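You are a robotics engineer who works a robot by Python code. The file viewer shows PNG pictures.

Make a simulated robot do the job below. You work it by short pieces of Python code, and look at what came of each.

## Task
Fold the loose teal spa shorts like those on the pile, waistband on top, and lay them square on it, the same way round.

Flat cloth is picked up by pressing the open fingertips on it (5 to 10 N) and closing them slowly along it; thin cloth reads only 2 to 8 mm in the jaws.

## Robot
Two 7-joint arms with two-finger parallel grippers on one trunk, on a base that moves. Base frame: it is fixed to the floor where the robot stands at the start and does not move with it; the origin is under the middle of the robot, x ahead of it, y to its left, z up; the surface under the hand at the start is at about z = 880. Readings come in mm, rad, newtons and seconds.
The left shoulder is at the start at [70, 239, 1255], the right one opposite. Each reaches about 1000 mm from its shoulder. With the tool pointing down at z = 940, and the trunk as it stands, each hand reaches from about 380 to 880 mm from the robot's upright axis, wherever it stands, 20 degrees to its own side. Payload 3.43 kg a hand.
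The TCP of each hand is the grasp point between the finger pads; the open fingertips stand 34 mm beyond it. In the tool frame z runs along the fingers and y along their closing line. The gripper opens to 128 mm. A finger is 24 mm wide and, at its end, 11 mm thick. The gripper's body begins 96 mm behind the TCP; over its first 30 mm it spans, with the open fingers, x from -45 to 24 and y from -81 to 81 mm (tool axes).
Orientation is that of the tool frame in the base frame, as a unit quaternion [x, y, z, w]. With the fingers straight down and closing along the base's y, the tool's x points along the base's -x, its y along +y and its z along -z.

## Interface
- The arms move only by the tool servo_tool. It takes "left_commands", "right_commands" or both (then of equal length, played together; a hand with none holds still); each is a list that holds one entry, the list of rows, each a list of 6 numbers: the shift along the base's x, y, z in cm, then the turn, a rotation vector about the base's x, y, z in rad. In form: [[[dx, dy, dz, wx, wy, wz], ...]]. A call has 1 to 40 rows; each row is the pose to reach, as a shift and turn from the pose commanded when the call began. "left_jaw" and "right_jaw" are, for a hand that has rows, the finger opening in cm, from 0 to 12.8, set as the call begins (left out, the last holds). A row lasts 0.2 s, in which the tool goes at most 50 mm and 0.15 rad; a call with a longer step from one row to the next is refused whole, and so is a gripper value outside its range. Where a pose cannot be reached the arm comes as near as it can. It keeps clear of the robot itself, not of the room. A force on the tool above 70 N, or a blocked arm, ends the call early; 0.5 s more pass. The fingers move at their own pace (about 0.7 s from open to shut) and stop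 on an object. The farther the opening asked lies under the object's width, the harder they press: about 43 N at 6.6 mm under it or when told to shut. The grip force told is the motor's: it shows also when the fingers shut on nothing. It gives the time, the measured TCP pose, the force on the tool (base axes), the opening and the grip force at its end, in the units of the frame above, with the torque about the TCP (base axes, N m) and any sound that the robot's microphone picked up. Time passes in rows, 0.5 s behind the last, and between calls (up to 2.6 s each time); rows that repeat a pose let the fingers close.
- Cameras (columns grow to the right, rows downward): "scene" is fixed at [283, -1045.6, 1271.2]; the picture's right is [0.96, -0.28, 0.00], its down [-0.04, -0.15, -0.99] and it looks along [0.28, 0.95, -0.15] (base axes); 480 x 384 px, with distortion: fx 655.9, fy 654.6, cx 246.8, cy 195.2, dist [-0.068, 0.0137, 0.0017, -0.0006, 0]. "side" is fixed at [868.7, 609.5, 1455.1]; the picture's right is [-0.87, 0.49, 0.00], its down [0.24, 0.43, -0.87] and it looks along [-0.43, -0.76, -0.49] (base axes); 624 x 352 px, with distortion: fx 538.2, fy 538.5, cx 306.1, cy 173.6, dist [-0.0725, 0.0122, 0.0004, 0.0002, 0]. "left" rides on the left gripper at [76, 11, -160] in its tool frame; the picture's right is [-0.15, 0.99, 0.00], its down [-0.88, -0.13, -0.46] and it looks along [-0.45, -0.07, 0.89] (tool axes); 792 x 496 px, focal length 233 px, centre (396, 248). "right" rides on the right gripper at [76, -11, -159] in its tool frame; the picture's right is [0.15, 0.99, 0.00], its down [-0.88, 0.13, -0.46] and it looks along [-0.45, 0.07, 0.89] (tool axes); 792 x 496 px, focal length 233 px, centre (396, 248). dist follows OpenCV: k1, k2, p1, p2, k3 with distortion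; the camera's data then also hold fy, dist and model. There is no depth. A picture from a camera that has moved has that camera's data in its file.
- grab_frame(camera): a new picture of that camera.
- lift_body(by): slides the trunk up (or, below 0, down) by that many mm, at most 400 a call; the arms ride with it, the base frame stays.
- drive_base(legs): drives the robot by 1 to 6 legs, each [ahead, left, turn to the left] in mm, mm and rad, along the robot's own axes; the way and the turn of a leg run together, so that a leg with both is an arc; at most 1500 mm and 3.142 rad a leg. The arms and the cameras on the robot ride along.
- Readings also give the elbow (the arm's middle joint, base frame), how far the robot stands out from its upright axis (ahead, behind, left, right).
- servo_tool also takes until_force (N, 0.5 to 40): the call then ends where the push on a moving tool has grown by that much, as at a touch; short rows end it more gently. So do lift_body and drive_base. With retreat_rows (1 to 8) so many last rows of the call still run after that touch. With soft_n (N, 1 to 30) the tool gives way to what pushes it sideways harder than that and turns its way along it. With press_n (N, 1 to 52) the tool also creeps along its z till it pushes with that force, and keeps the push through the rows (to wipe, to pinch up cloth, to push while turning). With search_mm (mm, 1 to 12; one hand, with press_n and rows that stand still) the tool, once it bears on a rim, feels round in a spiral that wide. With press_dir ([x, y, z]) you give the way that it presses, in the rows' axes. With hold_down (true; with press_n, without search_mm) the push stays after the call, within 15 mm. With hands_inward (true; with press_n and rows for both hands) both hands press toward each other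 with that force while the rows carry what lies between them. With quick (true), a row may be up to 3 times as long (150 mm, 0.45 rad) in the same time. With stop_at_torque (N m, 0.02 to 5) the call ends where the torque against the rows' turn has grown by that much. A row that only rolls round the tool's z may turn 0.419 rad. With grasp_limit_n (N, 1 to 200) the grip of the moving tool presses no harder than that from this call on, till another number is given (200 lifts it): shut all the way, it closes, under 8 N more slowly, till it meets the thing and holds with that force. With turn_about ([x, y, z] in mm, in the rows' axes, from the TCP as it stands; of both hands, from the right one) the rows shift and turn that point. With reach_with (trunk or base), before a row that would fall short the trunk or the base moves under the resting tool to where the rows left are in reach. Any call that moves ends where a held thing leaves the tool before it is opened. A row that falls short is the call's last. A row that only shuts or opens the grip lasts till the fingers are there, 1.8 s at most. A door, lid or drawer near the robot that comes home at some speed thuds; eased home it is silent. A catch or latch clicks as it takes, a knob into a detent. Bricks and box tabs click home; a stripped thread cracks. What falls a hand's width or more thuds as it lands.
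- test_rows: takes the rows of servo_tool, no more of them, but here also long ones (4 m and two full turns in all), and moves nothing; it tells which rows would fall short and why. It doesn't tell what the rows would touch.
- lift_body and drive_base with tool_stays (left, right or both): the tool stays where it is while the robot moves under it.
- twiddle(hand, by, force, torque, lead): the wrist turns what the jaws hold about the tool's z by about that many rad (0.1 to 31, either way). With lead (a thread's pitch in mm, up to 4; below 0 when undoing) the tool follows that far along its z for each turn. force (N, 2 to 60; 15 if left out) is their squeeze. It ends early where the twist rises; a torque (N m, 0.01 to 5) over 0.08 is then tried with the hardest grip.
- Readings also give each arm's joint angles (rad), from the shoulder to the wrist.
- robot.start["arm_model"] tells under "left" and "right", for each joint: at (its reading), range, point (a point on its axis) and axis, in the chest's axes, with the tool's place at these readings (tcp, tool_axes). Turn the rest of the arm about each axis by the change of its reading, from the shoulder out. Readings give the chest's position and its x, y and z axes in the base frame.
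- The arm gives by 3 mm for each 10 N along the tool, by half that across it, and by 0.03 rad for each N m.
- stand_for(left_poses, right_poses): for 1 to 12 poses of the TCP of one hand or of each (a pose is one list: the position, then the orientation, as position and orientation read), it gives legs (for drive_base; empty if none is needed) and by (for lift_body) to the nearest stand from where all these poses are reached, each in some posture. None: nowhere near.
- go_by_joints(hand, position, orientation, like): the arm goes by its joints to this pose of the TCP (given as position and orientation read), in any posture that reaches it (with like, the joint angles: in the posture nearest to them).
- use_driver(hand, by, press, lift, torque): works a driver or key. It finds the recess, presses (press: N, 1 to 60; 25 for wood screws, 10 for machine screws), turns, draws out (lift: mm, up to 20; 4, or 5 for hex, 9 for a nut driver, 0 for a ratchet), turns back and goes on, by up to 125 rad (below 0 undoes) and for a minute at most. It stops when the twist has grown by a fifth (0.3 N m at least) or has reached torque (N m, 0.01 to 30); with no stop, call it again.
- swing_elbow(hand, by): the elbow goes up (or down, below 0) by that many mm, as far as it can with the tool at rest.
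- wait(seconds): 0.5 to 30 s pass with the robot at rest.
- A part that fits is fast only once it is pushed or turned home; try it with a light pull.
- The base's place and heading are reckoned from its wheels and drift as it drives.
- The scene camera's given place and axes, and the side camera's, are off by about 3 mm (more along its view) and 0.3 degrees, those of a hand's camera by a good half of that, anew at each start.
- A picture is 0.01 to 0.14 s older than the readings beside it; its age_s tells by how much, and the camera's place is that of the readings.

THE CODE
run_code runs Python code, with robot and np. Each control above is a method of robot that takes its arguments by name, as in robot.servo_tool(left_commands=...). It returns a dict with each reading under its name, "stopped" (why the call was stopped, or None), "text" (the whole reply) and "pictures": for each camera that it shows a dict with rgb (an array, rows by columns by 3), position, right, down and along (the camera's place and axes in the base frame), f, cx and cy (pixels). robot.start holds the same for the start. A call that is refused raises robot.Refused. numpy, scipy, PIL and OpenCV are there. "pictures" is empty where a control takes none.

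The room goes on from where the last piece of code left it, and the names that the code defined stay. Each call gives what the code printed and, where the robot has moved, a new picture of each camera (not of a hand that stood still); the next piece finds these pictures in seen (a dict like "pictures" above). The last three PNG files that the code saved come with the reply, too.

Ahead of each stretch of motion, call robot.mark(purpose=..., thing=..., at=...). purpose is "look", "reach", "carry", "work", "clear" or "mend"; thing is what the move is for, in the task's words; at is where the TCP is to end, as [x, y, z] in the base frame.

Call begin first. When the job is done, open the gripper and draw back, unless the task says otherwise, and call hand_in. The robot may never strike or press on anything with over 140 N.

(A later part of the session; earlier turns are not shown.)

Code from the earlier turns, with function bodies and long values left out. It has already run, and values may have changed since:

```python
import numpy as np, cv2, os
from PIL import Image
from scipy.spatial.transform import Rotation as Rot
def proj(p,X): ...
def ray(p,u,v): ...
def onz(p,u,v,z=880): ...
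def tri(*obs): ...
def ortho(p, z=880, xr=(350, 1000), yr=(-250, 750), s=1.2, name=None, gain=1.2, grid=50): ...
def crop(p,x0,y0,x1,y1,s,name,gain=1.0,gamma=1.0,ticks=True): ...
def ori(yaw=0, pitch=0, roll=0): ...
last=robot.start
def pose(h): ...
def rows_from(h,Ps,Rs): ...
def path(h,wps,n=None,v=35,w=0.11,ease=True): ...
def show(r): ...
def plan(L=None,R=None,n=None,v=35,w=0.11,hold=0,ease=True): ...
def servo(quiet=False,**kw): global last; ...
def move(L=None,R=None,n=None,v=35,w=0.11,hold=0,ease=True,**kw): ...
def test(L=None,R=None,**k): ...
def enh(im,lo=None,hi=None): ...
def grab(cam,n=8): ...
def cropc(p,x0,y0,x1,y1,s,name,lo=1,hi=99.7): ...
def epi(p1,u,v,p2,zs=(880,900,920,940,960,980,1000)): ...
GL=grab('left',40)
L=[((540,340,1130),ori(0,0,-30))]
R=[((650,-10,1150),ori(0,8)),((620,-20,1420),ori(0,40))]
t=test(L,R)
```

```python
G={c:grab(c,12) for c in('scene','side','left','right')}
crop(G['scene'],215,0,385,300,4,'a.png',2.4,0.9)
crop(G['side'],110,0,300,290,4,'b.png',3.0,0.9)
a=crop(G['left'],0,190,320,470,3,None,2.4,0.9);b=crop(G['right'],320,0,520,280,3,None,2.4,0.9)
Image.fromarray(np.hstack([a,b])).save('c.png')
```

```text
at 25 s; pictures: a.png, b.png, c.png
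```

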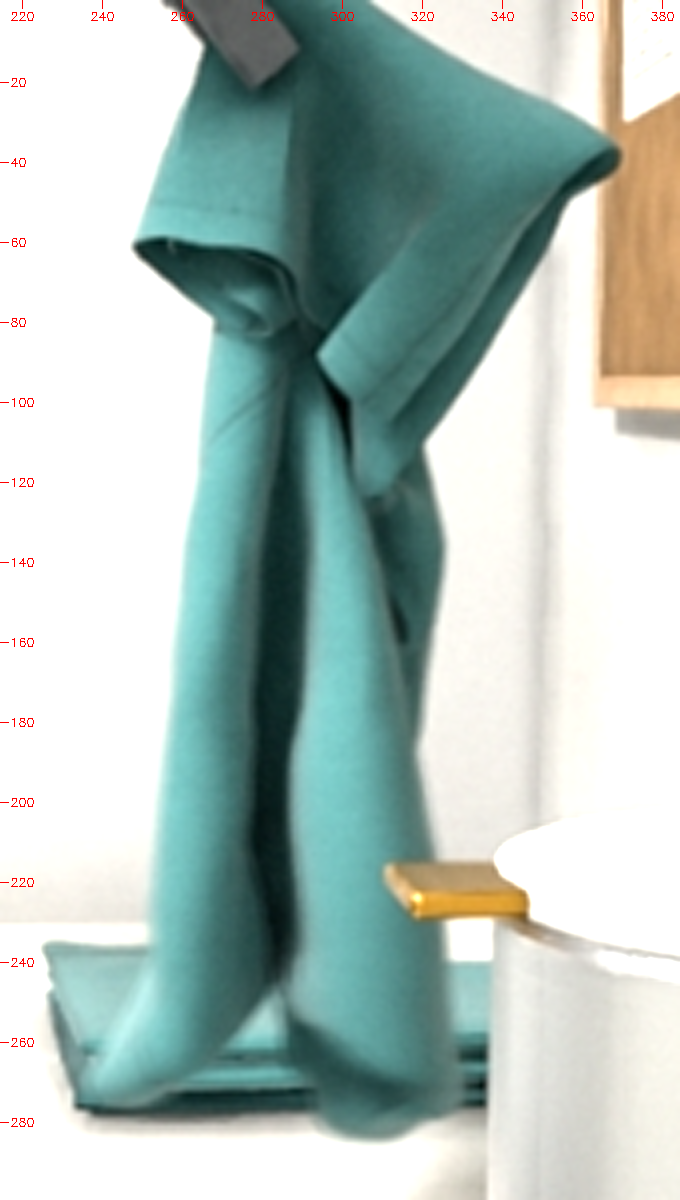

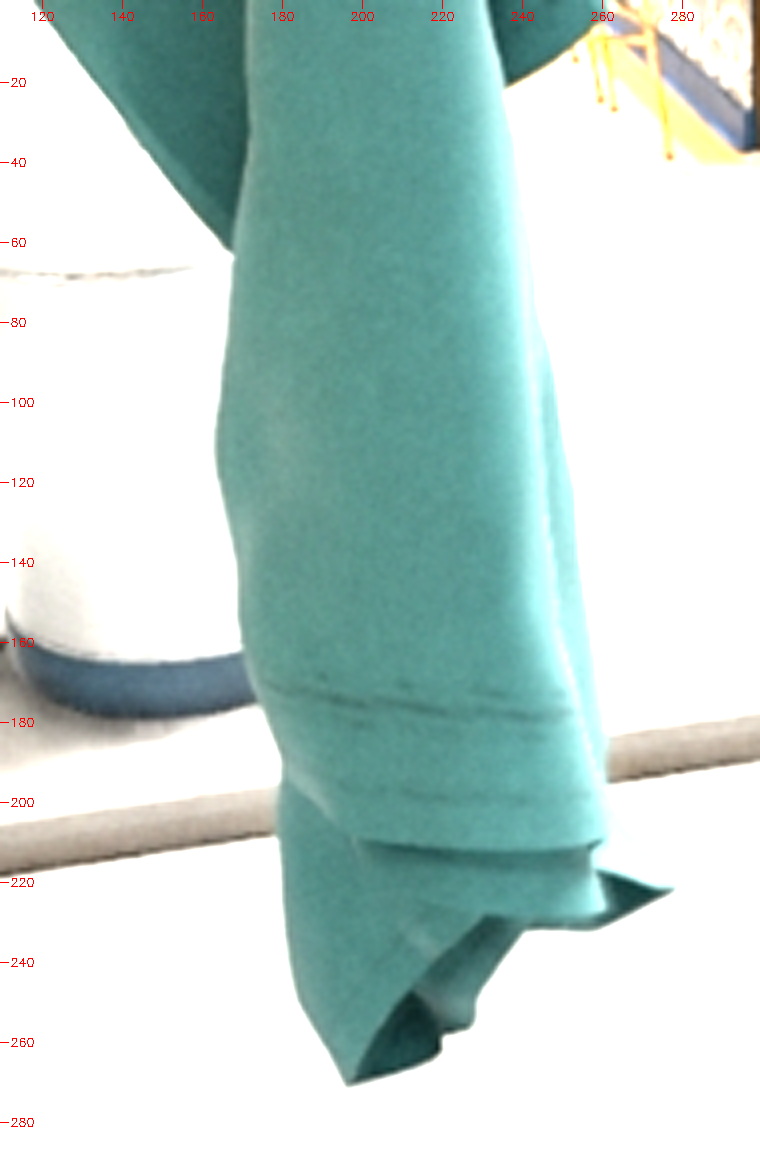

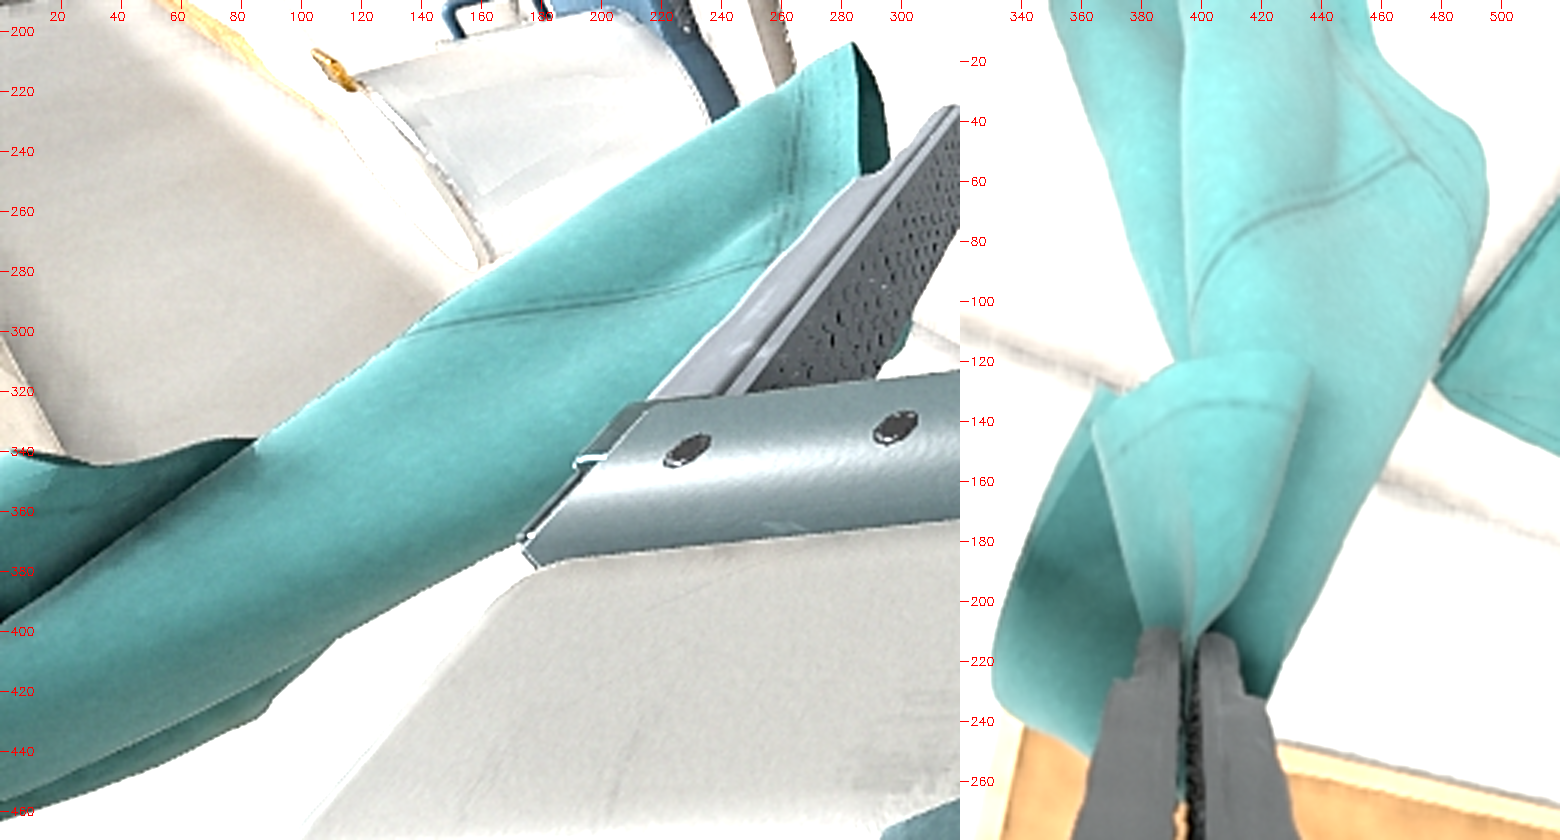

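```python
G={c:grab(c,12) for c in('scene','side','left','right')}
cropc(G['side'],160,130,290,280,8,'a.png',3)
cropc(G['scene'],225,130,345,295,7,'b.png',3)
cropc(G['right'],340,0,510,140,7,'c.png',3)
print(robot.start['time_s'])
```

```text
0.0
at 25 s; pictures: a.png, b.png, c.png
```

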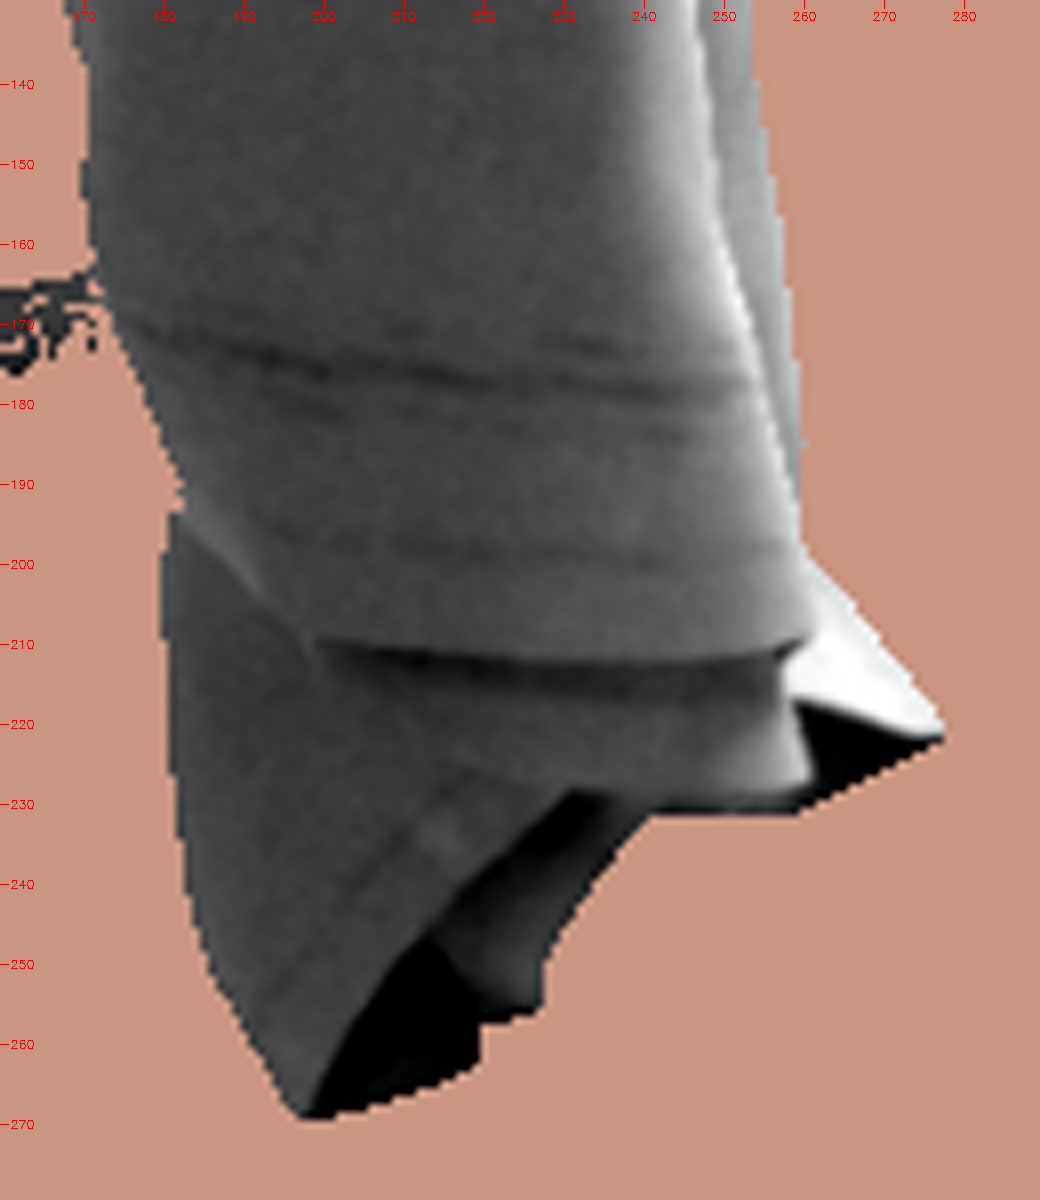

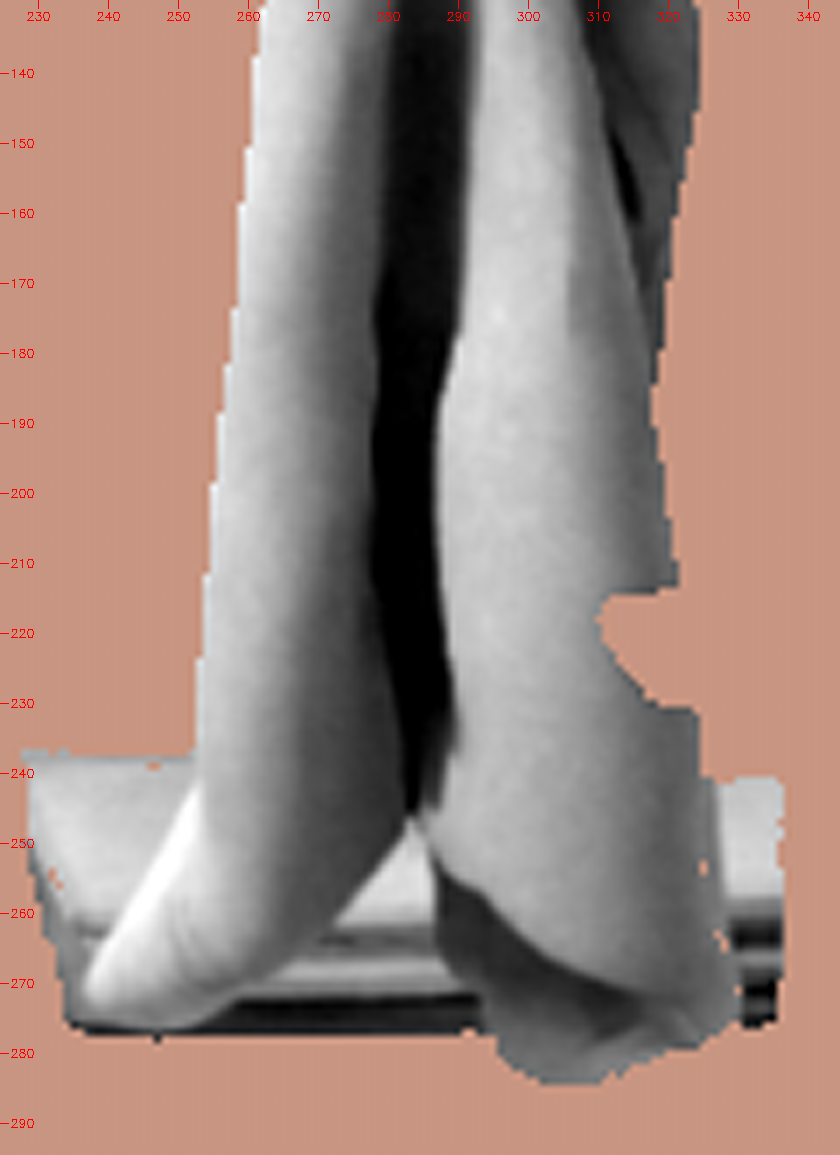

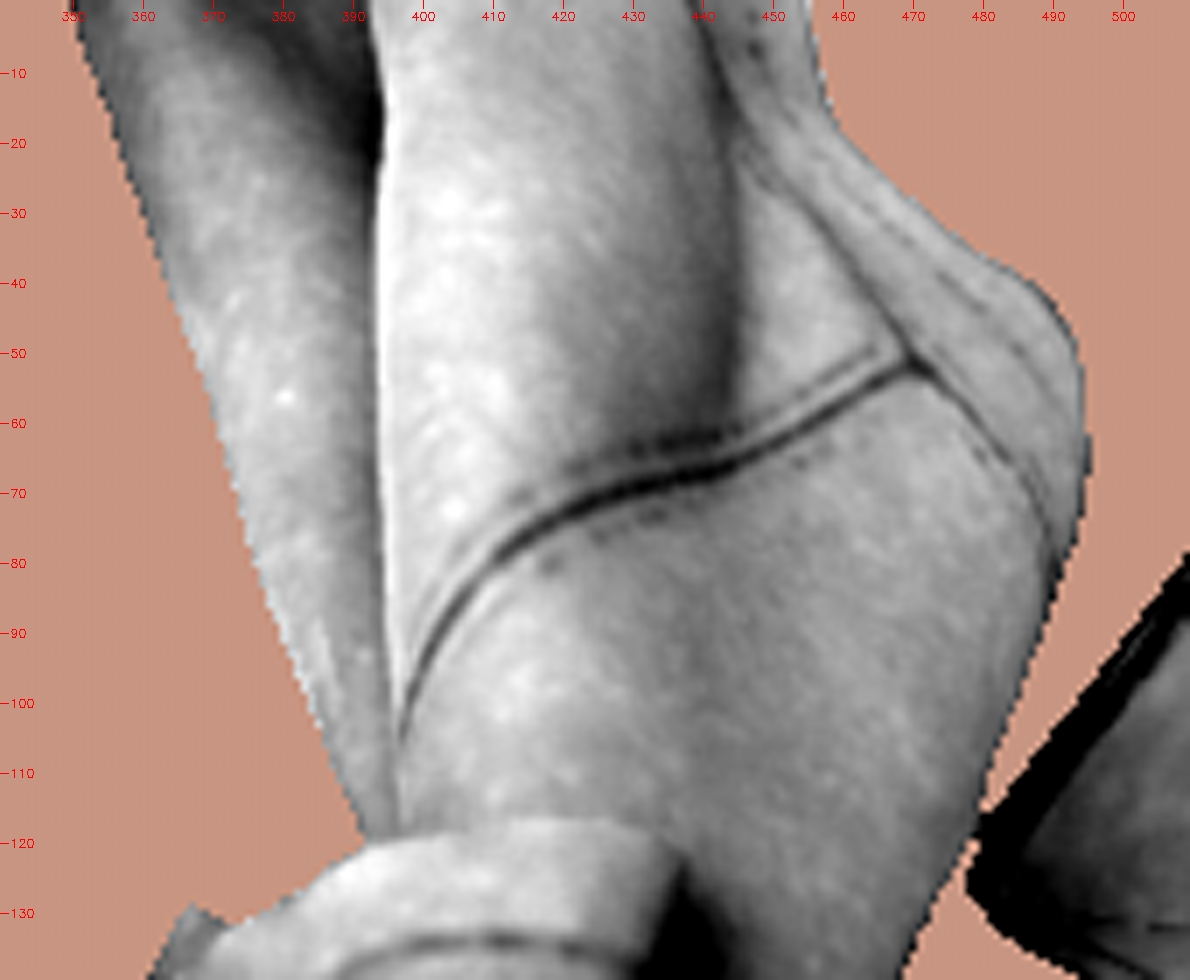

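```python
crop(G['left'],200,190,335,335,8,'a.png',2.4,0.9)
print('junction',tri((G['right'],469.5,51),(G['left'],255,277)))
print('near',tri((G['left'],284,204),(G['side'],277,221),(G['scene'],238,272)))
print('hem low',tri((G['side'],196,269),(G['scene'],322,279)))
def epid(p1,u,v,cams,ds):
    o,d=ray(p1,u,v)
    for s in ds:
        X=o+d*s; print(X.round(0),{c:proj(G[c],X).round(0).tolist() for c in cams})
print('W1?');epid(G['side'],199,210,['left','right','scene'],range(640,800,20))
print('band ridge');epid(G['side'],260,209,['left','right','scene'],range(640,800,20))
print('inner ridge');epid(G['side'],260,227,['left','right','scene'],range(660,820,20))
print('low');epid(G['side'],197,269,['left','right','scene'],range(700,900,20))
```

```text
junction (array([ 637.5,   52.3, 1118.8]), [2.7, 2.7])
near (array([567.2, -24.1, 977.9]), [0.5, 1.1, 0.8])
hem low (array([715.2, -13.2, 949.4]), [8.4, 8.4])
W1?
[ 721.   89. 1113.] {'left': [291.0, 317.0], 'right': [471.0, 112.0], 'scene': [300.0, 180.0]}
[ 716.   73. 1102.] {'left': [289.0, 309.0], 'right': [462.0, 103.0], 'scene': [301.0, 187.0]}
[ 712.   57. 1091.] {'left': [288.0, 301.0], 'right': [454.0, 95.0], 'scene': [302.0, 194.0]}
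[ 707.   41. 1080.] {'left': [286.0, 294.0], 'right': [446.0, 86.0], 'scene': [303.0, 201.0]}
[ 702.   24. 1070.] {'left': [285.0, 287.0], 'right': [437.0, 77.0], 'scene': [304.0, 209.0]}
[ 698.    8. 1059.] {'left': [283.0, 280.0], 'right': [429.0, 69.0], 'scene': [304.0, 217.0]}
[ 693.   -8. 1048.] {'left': [282.0, 274.0], 'right': [420.0, 60.0], 'scene': [305.0, 224.0]}
[ 688.  -24. 1038.] {'left': [281.0, 268.0], 'right': [411.0, 51.0], 'scene': [306.0, 233.0]}
band ridge
[ 655.  116. 1108.] {'left': [289.0, 288.0], 'right': [507.0, 71.0], 'scene': [262.0, 182.0]}
[ 648.  101. 1097.] {'left': [287.0, 279.0], 'right': [498.0, 60.0], 'scene': [261.0, 189.0]}
[ 642.   85. 1087.] {'left': [285.0, 270.0], 'right': [490.0, 48.0], 'scene': [261.0, 196.0]}
[ 635.   70. 1076.] {'left': [284.0, 262.0], 'right': [481.0, 36.0], 'scene': [260.0, 203.0]}
[ 628.   54. 1065.] {'left': [282.0, 254.0], 'right': [472.0, 24.0], 'scene': [259.0, 211.0]}
[ 621.   39. 1054.] {'left': [281.0, 247.0], 'right': [464.0, 11.0], 'scene': [258.0, 219.0]}
[ 615.   23. 1043.] {'left': [279.0, 240.0], 'right': [454.0, -1.0], 'scene': [256.0, 226.0]}
[ 608.    8. 1032.] {'left': [278.0, 234.0], 'right': [445.0, -14.0], 'scene': [255.0, 235.0]}
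inner ridge
[ 654.  111. 1079.] {'left': [302.0, 276.0], 'right': [502.0, 58.0], 'scene': [263.0, 197.0]}
[ 648.   96. 1068.] {'left': [300.0, 268.0], 'right': [494.0, 47.0], 'scene': [262.0, 205.0]}
[ 641.   81. 1056.] {'left': [298.0, 260.0], 'right': [486.0, 35.0], 'scene': [261.0, 213.0]}
[ 635.   66. 1045.] {'left': [297.0, 253.0], 'right': [478.0, 23.0], 'scene': [260.0, 220.0]}
[ 628.   51. 1034.] {'left': [295.0, 246.0], 'right': [470.0, 12.0], 'scene': [259.0, 228.0]}
[ 622.   36. 1022.] {'left': [294.0, 239.0], 'right': [461.0, -1.0], 'scene': [258.0, 236.0]}
[ 615.   21. 1011.] {'left': [292.0, 233.0], 'right': [453.0, -13.0], 'scene': [257.0, 245.0]}
[609.   6. 999.] {'left': [291.0, 227.0], 'right': [444.0, -25.0], 'scene': [256.0, 253.0]}
low
[ 729.   79. 1021.] {'left': [326.0, 288.0], 'right': [462.0, 81.0], 'scene': [306.0, 229.0]}
[ 725.   64. 1008.] {'left': [325.0, 282.0], 'right': [455.0, 73.0], 'scene': [307.0, 237.0]}
[721.  48. 996.] {'left': [324.0, 276.0], 'right': [448.0, 66.0], 'scene': [308.0, 246.0]}
[717.  33. 983.] {'left': [322.0, 270.0], 'right': [441.0, 58.0], 'scene': [309.0, 255.0]}
[713.  18. 971.] {'left': [321.0, 265.0], 'right': [434.0, 50.0], 'scene': [310.0, 263.0]}
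[709.   3. 958.] {'left': [320.0, 260.0], 'right': [427.0, 42.0], 'scene': [311.0, 272.0]}
[705. -12. 946.] {'left': [319.0, 255.0], 'right': [420.0, 34.0], 'scene': [312.0, 282.0]}
[701. -27. 934.] {'left': [318.0, 250.0], 'right': [413.0, 27.0], 'scene': [313.0, 291.0]}
[697. -43. 921.] {'left': [317.0, 246.0], 'right': [406.0, 19.0], 'scene': [314.0, 301.0]}
[693. -58. 909.] {'left': [316.0, 242.0], 'right': [399.0, 11.0], 'scene': [315.0, 311.0]}
at 25 s; pictures: a.png
```

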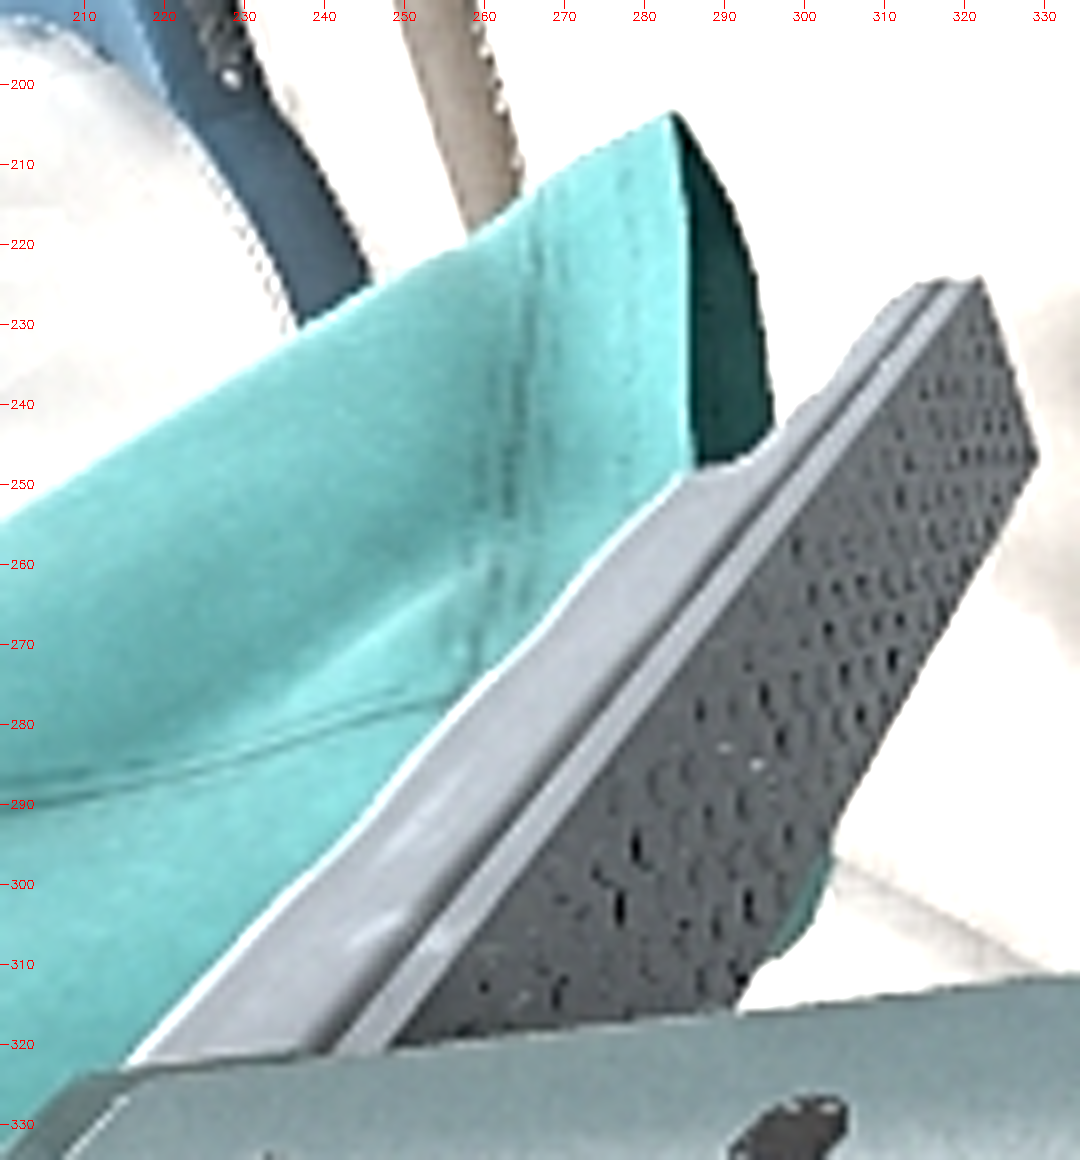

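```python
def plane(p,a,b):
    o,d1=ray(p,*a);_,d2=ray(p,*b);n=np.cross(d1,d2);return n/np.linalg.norm(n)
def linedir(*ns):
    u,s,vt=np.linalg.svd(np.array(ns));d=vt[-1];return (d if d[2]>0 else -d).round(2),s.round(3)
print('seam',linedir(plane(G['left'],(284,204),(266,213)),plane(G['side'],(277.5,221.5),(260,199)),plane(G['scene'],(237,271),(252,243))))
print('seam',linedir(plane(G['left'],(284,204),(266,213)),plane(G['side'],(277.5,221.5),(260,199))))
print('front',linedir(plane(G['left'],(284,204),(285.5,230)),plane(G['side'],(277.5,221.5),(259,216.5))))
print('back',linedir(plane(G['left'],(284,204),(293,222)),plane(G['side'],(277.5,221.5),(259,231))))
print(tri((G['left'],293,224),(G['side'],259,231)),tri((G['left'],285.5,232),(G['side'],259,216.5)))
AM=robot.start['arm_model']
def fk(h,q,chest=None):
    m=AM[h]; Rm=np.eye(3); t=np.zeros(3); pts=[];ax=[]
    for i in range(7):
        p=np.array(m['point'][i]);a=np.array(m['axis'][i]);a=a/np.linalg.norm(a)
        pts.append(Rm@p+t);ax.append(Rm@a)
        Ri=Rot.from_rotvec(a*(q[i]-m['at'][i])).as_matrix()
        t=Rm@(p-Ri@p)+t; Rm=Rm@Ri
    c=np.array(last['chest position'] if chest is None else chest); A=np.array(last['chest axes']).T
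    return A@(Rm@np.array(m['tcp'])+t)+c, A@Rm@np.array(m['tool_axes']).T, np.array(pts)@A.T+c, np.array(ax)@A.T
for h in('left','right'):
    p,Rm,pts,_=fk(h,last[h+'_joint angles']);print(p.round(),last[h+'_position'],pts.round())
print(last['chest position'])
```

```text
seam (array([ 0.27, -0.58,  0.77]), array([1.642, 0.535, 0.137]))
seam (array([ 0.27, -0.78,  0.56]), array([1.365, 0.369]))
front (array([0.55, 0.57, 0.61]), array([1.399, 0.207]))
back (array([0.92, 0.38, 0.12]), array([1.409, 0.125]))
(array([606.9,  -2.9, 987.1]), [0.5, 0.5]) (array([ 610.4,    8.7, 1018.5]), [1.6, 1.6])
[ 536.  339. 1132.] [540.0, 339.3, 1129.8] [[  70.  165. 1254.]
 [  70.  241. 1254.]
 [ 115.  361. 1259.]
 [ 251.  630. 1278.]
 [ 355.  592. 1299.]
 [ 535.  456. 1337.]
 [ 535.  429. 1289.]]
[ 614.  -20. 1423.] [620.1, -19.5, 1420.1] [[  70. -162. 1255.]
 [  70. -238. 1255.]
 [ 161. -278. 1336.]
 [ 381. -340. 1533.]
 [ 422. -243. 1570.]
 [ 461.  -19. 1603.]
 [ 497.  -19. 1561.]]
[5.0, 1.9, 1254.1]
at 25 s; pictures: none, as the robot has not moved
```

```python
def unit(v): v=np.array(v,float); return v/np.linalg.norm(v)
def frame(z,x):
    z=unit(z); x=np.array(x,float); x=unit(x-z*(x@z)); return Rot.from_matrix(np.c_[x,np.cross(z,x),z])
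def ik(h,p,r,q0,chest=None,it=60):
    q=np.array(q0,float); rg=np.array(AM[h]['range'])
    for i in range(it):
        pp,Rm,pts,ax=fk(h,q,chest)
        e=np.r_[(p-pp)/300,(r*Rot.from_matrix(Rm).inv()).as_rotvec()]
        if np.linalg.norm(e)<1e-4: break
        J=np.vstack([np.cross(ax,pp-pts).T/300,ax.T])
        dq=J.T@np.linalg.solve(J@J.T+1e-3*np.eye(6),e)
        q=np.clip(q+dq*min(1,0.3/np.abs(dq).max()),rg[:,0],rg[:,1])
    return q,np.linalg.norm(e[:3])*300,np.linalg.norm(e[3:]),pts
def sim(h,wps,every=4):
    Ps,Rs=path(h,wps); q=last[h+'_joint angles']
    for i,(p,r) in enumerate(zip(Ps,Rs)):
        q,ep,er,pts=ik(h,p,r,q)
        if i%every==0 or i==len(Ps)-1: print(i,p.round(),q.round(2),round(ep,1),round(er,2),'elb',pts[3].round(),'wr',pts[5].round())
e1=unit([0.77,0.5,0.38]); e2=np.array([0.27,-0.65,0.7]); e2=unit(e2-e1*(e1@e2)*0.7)
a=np.radians(28)
zt=e2*np.cos(a)-e1*np.sin(a); xt=e1*np.cos(a)+e2*np.sin(a); Rg=frame(zt,xt)
print(Rg.as_matrix().round(2))
W2=np.array([567,-24,978.])+[0,0,160]
tcp=W2+16*e1+30*e2-34*unit(zt); pre=tcp-100*unit(zt)
print(tcp,pre)
L=[(pre,Rg)]; R=[((620,-20,1580),ori(0,40))]
sim('left',L);sim('right',R)
t=test(L,R)
```

```text
[[ 0.77 -0.61 -0.2 ]
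 [ 0.13  0.45 -0.88]
 [ 0.63  0.65  0.42]]
[ 591.89359824   -7.32579927 1149.93525878] [ 611.69195105   81.16186191 1107.76940714]
0 [ 542.  333. 1129.] [ 1.68  1.17 -1.5   1.8  -1.04  1.44 -2.47] 0.0 0.0 elb [ 265.  623. 1278.] wr [ 551.  452. 1333.]
4 [ 550.  303. 1127.] [ 1.66  1.05 -1.54  1.64 -0.89  1.54 -2.33] 0.0 0.0 elb [ 312.  596. 1277.] wr [ 606.  434. 1315.]
8 [ 561.  264. 1123.] [ 1.61  0.91 -1.58  1.45 -0.67  1.64 -2.17] 0.0 0.0 elb [ 359.  559. 1265.] wr [ 664.  414. 1274.]
12 [ 573.  221. 1120.] [ 1.53  0.79 -1.62  1.27 -0.42  1.7  -1.96] 0.0 0.0 elb [ 396.  521. 1239.] wr [ 707.  392. 1211.]
16 [ 585.  177. 1116.] [ 1.43  0.7  -1.64  1.18 -0.16  1.69 -1.73] 0.0 0.0 elb [ 415.  493. 1202.] wr [ 722.  368. 1138.]
20 [ 596.  136. 1112.] [ 1.33  0.67 -1.65  1.19  0.08  1.58 -1.51] 0.0 0.0 elb [ 417.  480. 1167.] wr [ 709.  339. 1073.]
24 [ 606.  101. 1109.] [ 1.26  0.66 -1.65  1.28  0.27  1.4  -1.37] 0.0 0.0 elb [ 410.  478. 1141.] wr [ 680.  310. 1028.]
27 [ 612.   81. 1108.] [ 1.21  0.66 -1.64  1.35  0.38  1.28 -1.32] 0.0 0.0 elb [ 404.  479. 1127.] wr [ 658.  290. 1008.]
0 [ 620.  -20. 1441.] [ 2.31  0.3  -1.57  1.6  -1.53  1.59 -1.85] 0.0 0.0 elb [ 378. -334. 1538.] wr [ 468.  -19. 1621.]
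4 [ 620.  -20. 1559.] [ 2.43  0.2  -1.52  1.23 -1.45  1.7  -2.1 ] 0.0 0.0 elb [ 348. -291. 1578.] wr [ 468.  -20. 1740.]
5 [ 620.  -20. 1580.] [ 2.45  0.17 -1.51  1.15 -1.45  1.72 -2.15] 0.0 0.0 elb [ 343. -280. 1584.] wr [ 468.  -20. 1761.]
every row is in reach
at 25 s; pictures: scene, side
```

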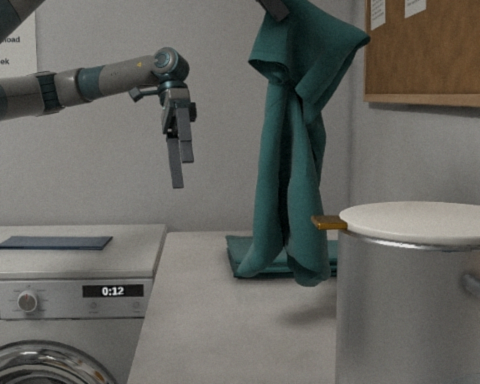

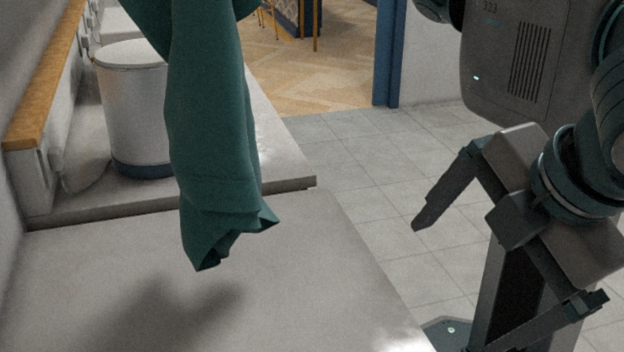

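```python
def merge(L=None,R=None,hold=0,dl=0,dr=0):
    # L,R: ready row lists; pad to the same length
    d={}
    if L is not None: d['left_commands']=[[0.]*6]*dl+L
    if R is not None: d['right_commands']=[[0.]*6]*dr+R
    n=max(len(v) for v in d.values())+hold
    return {k:[v+[v[-1]]*(n-len(v))] for k,v in d.items()}
def rows(h,wps,**k): return rows_from(h,*path(h,wps,**k))
sh=np.array([-30,-30,210.])
W2=np.array([567,-24,978.])+sh
tcp=W2+16*e1+30*e2-34*unit(zt); pre=tcp-100*unit(zt)
kw=merge(rows('left',[(pre,Rg)],w=0.125),rows('right',[(np.array([620,-20,1420])+sh,ori(0,40))],n=14),hold=1)
t=robot.test_rows(**kw);print(t['text'],pre)
if 'every row' in t['text']:
    robot.mark(purpose="reach",thing="waistband corner of the shorts",at=[float(x) for x in pre])
    r=servo(**kw,left_jaw=8.0)
```

```text
every row is in reach [ 581.69195105   51.16186191 1157.76940714]
t 31.4 stopped None
left [581.7, 51.4, 1157.9] [0.473, -0.255, 0.23, 0.811] F [2.1, 1.8, -4.1] w 80.1 0.1 elbow [399.0, 496.0, 1152.0] q [1.274, 0.714, -1.634, 1.587, 0.433, 1.1, -1.349]
right [590.0, -50.0, 1629.9] [-0.001, 0.94, 0.001, 0.342] F [2.3, -0.1, -1.1] w 3.6 42.9 elbow [314.0, -292.0, 1605.0] q [2.525, 0.199, -1.482, 1.087, -1.41, 1.803, -2.222]
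at 31 s; pictures: scene, right, left, side
```

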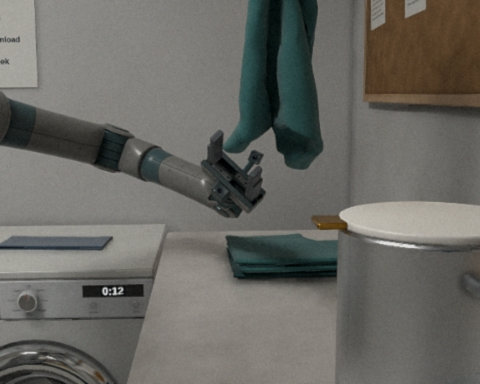

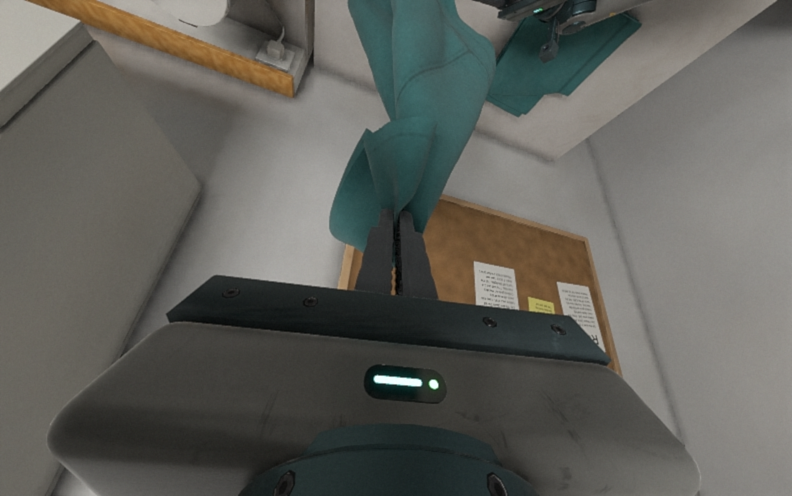

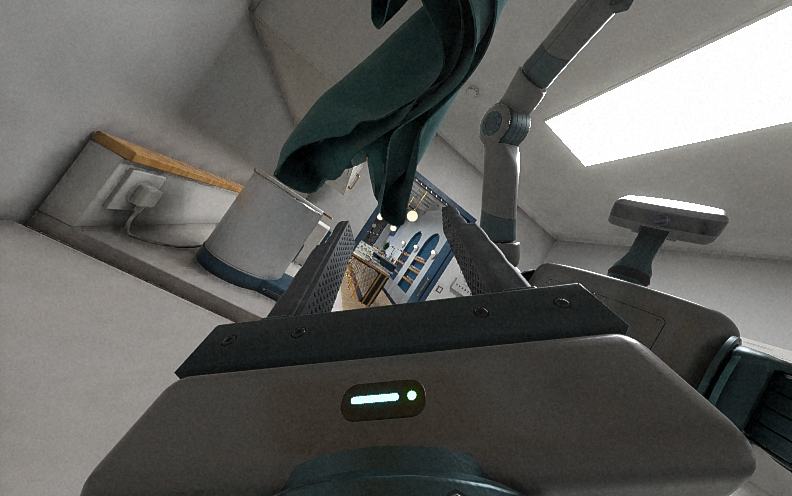

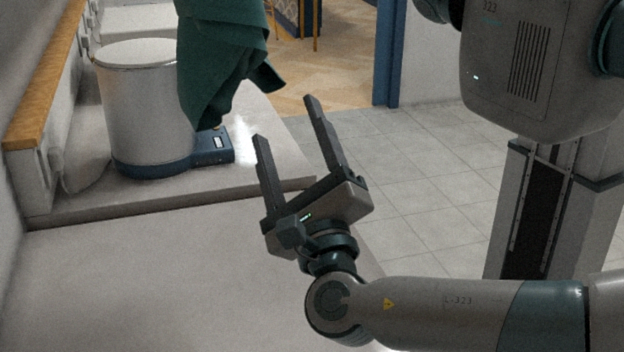

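```python
G={c:grab(c,10) for c in('scene','side','left','right')}
G={c:grab(c,10) for c in('scene','side','left','right')}
crop(G['left'],265,0,525,250,5,'a.png',3.2,0.8)
crop(G['side'],165,0,330,150,7,'b.png',3.0,0.85)
crop(G['scene'],200,70,335,190,8,'c.png',2.4,0.9)
```

```text
at 31 s; pictures: a.png, b.png, c.png
```

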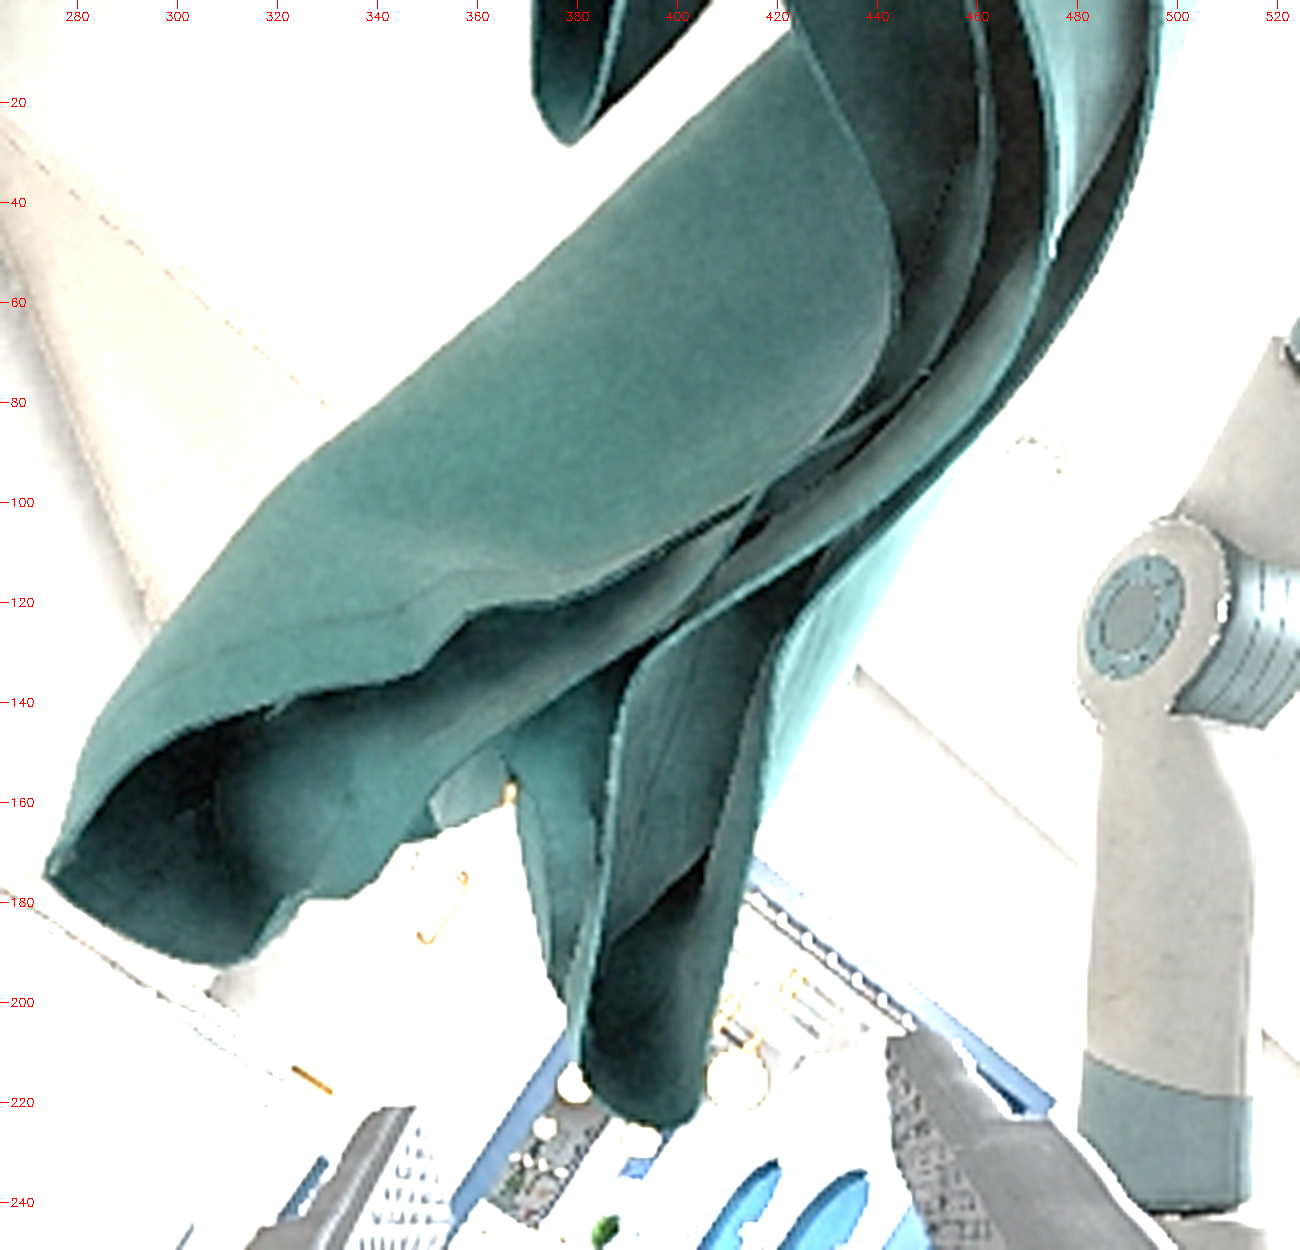

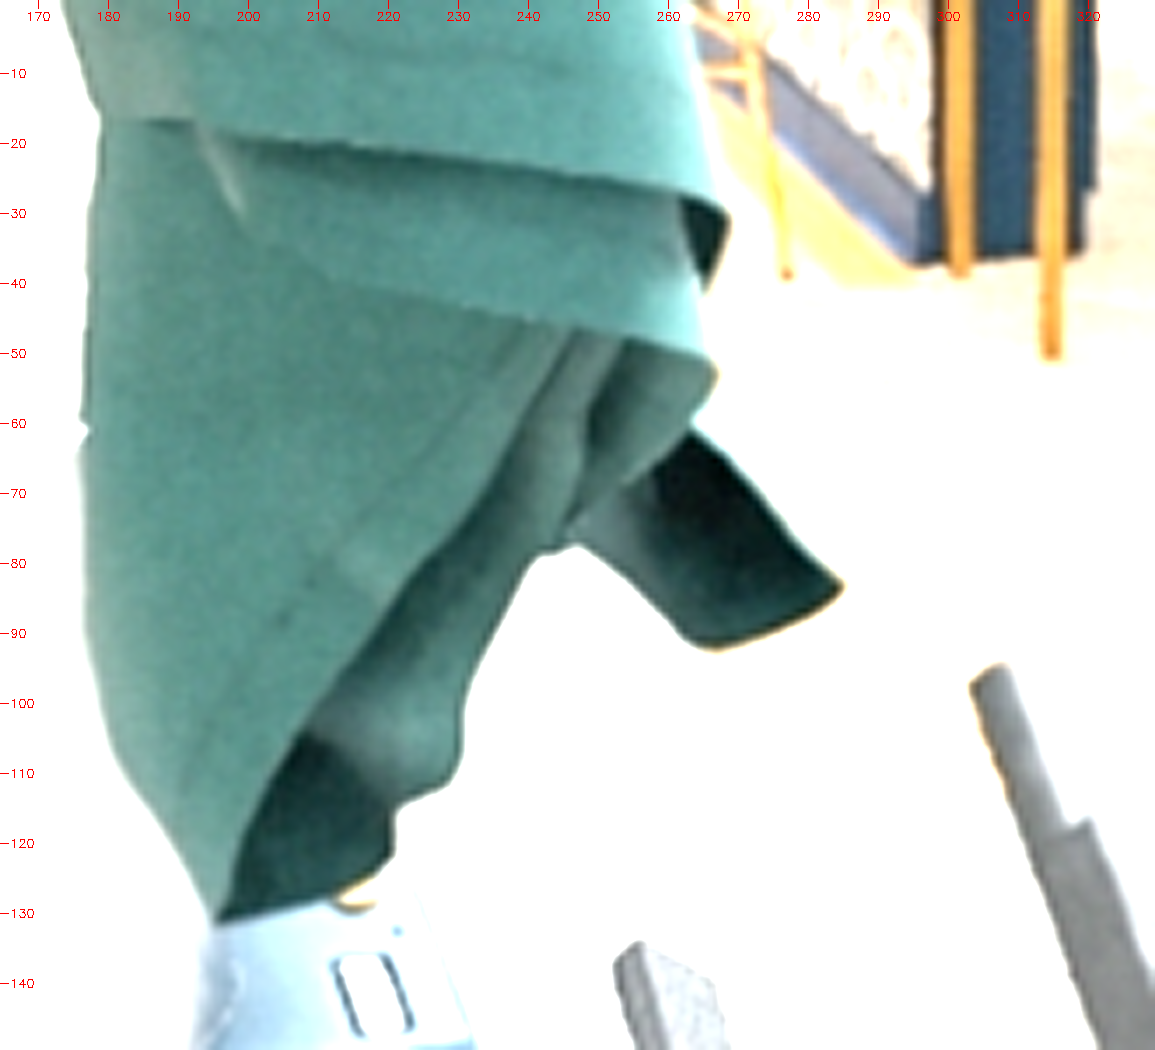

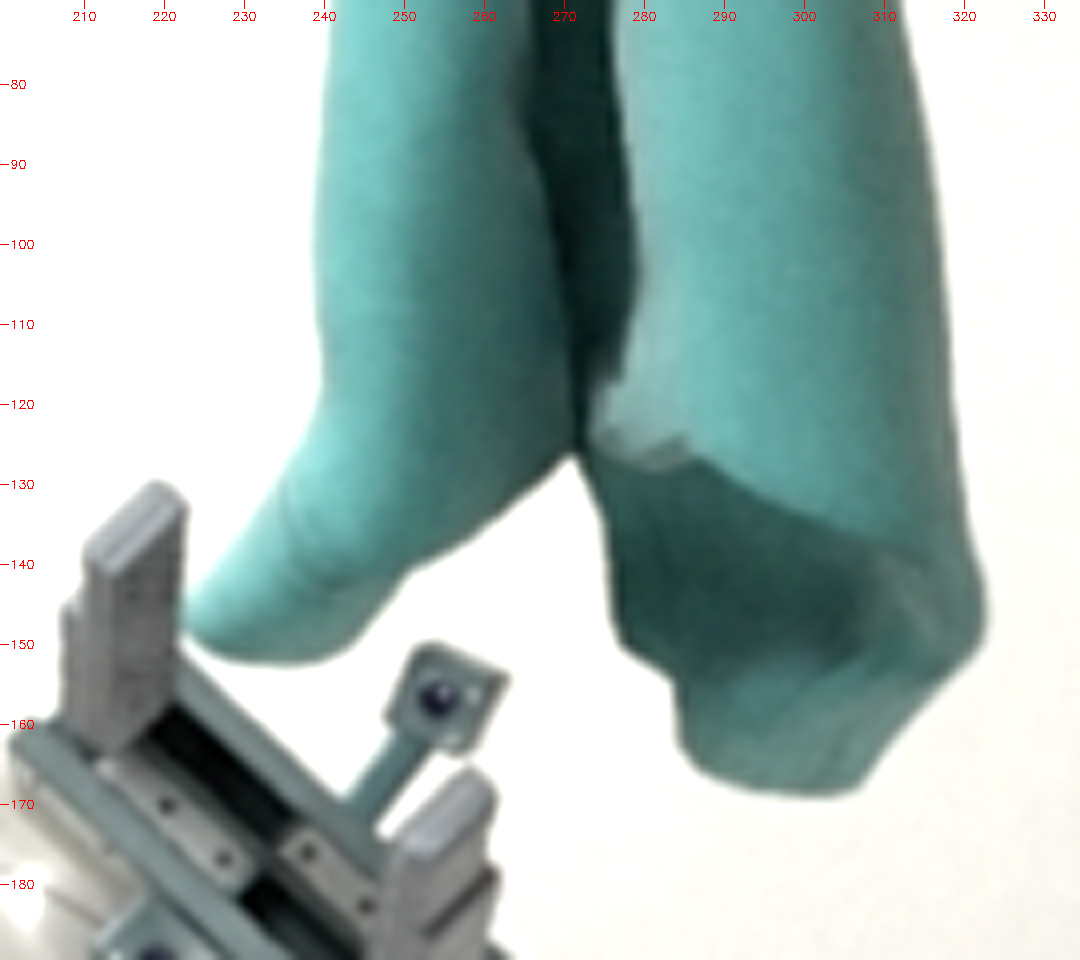

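```python
def dense(poly,step=0.5):
    poly=np.array(poly,float); s=np.r_[0,np.cumsum(np.linalg.norm(np.diff(poly,axis=0),axis=1))]
    t=np.arange(0,s[-1],step); return np.c_[np.interp(t,s,poly[:,0]),np.interp(t,s,poly[:,1])]
def match(p1,pts,p2,poly,rng=(100,900)):
    D=dense(poly); out=[]
    for uv in pts:
        o,d=ray(p1,*uv); s=np.arange(*rng,1.0); X=o+s[:,None]*d; U=proj(p2,X)
        dd=np.linalg.norm(U[:,None]-D[None],axis=2).min(1); i=dd.argmin(); out.append(X[i]); print(uv,X[i].round(),U[i].round(),round(dd[i],1))
    return np.array(out)
print('front');F=match(G['left'],[(404,218),(407,200),(411,180),(415,155),(419,130),(440,103),(463,78),(480,55),(490,35),(496,5)],G['side'],[(285,83),(275,73),(263,61),(263,50),(265,41),(268.5,31),(262,27),(230,22),(185,17)],(130,330))
print('back');B=match(G['left'],[(398,225),(388,222),(381,210),(384,185),(387,155),(392,132),(420,113),(445,97),(465,72),(475,50),(474,15)],G['side'],[(285,83),(277,88),(265,92),(255,83),(246,76),(254,68),(262,61),(266.5,52),(250,47),(215,40),(200,33)],(130,330))
print(tri((G['left'],401,223),(G['side'],285,83),(G['scene'],222,147)))
print(np.linalg.norm(np.diff(F,axis=0),axis=1).cumsum().round())
crop(G['right'],340,0,510,140,7,'a.png',2.0)
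J=np.array([637.5,52.3,1118.8])+sh; print(J,proj(G['right'],J),np.linalg.norm(F-J,axis=1).round())
```

```text
front
(404, 218) [ 539.  -47. 1197.] [283.  81.] 0.1
(407, 200) [ 555.  -34. 1213.] [277.  75.] 0.2
(411, 180) [ 571.  -20. 1228.] [271.  68.] 0.1
(415, 155) [ 587.   -8. 1245.] [263.  60.] 0.1
(419, 130) [ 588.  -40. 1284.] [251.  25.] 0.0
(440, 103) [ 599.    3. 1293.] [256.  26.] 0.3
(463, 78) [ 610.   51. 1286.] [265.  42.] 0.1
(480, 55) [ 623.   90. 1268.] [270.  68.] 0.1
(490, 35) [ 620.   75. 1298.] [266.  38.] 0.1
(496, 5) [ 635.  102. 1279.] [265.  63.] 0.2
back
(398, 225) [ 536.  -58. 1187.] [282.  85.] 0.2
(388, 222) [ 549.  -58. 1182.] [273.  89.] 0.2
(381, 210) [ 569.  -48. 1187.] [264.  91.] 0.1
(384, 185) [ 590.  -28. 1207.] [256.  84.] 0.1
(387, 155) [ 610.   -9. 1226.] [247.  77.] 0.1
(392, 132) [ 611.  -43. 1261.] [235.  44.] 0.2
(420, 113) [ 624.   59. 1238.] [258.  86.] 0.1
(445, 97) [ 610.   40. 1273.] [261.  50.] 0.2
(465, 72) [ 617.   65. 1277.] [266.  54.] 0.2
(475, 50) [ 633.  107. 1249.] [270.  90.] 0.0
(474, 15) [ 643.  112. 1254.] [263.  90.] 0.2
(array([ 534. ,  -54. , 1190.2]), [1.4, 1.6, 0.7])
[ 26.  52.  79. 129. 174. 224. 269. 302. 338.]
[ 607.5   22.3 1328.8] [467.84158532  54.07331503] [164. 139. 115.  91.  79.  41.  51.  92.  62.  98.]
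at 31 s; pictures: a.png
```

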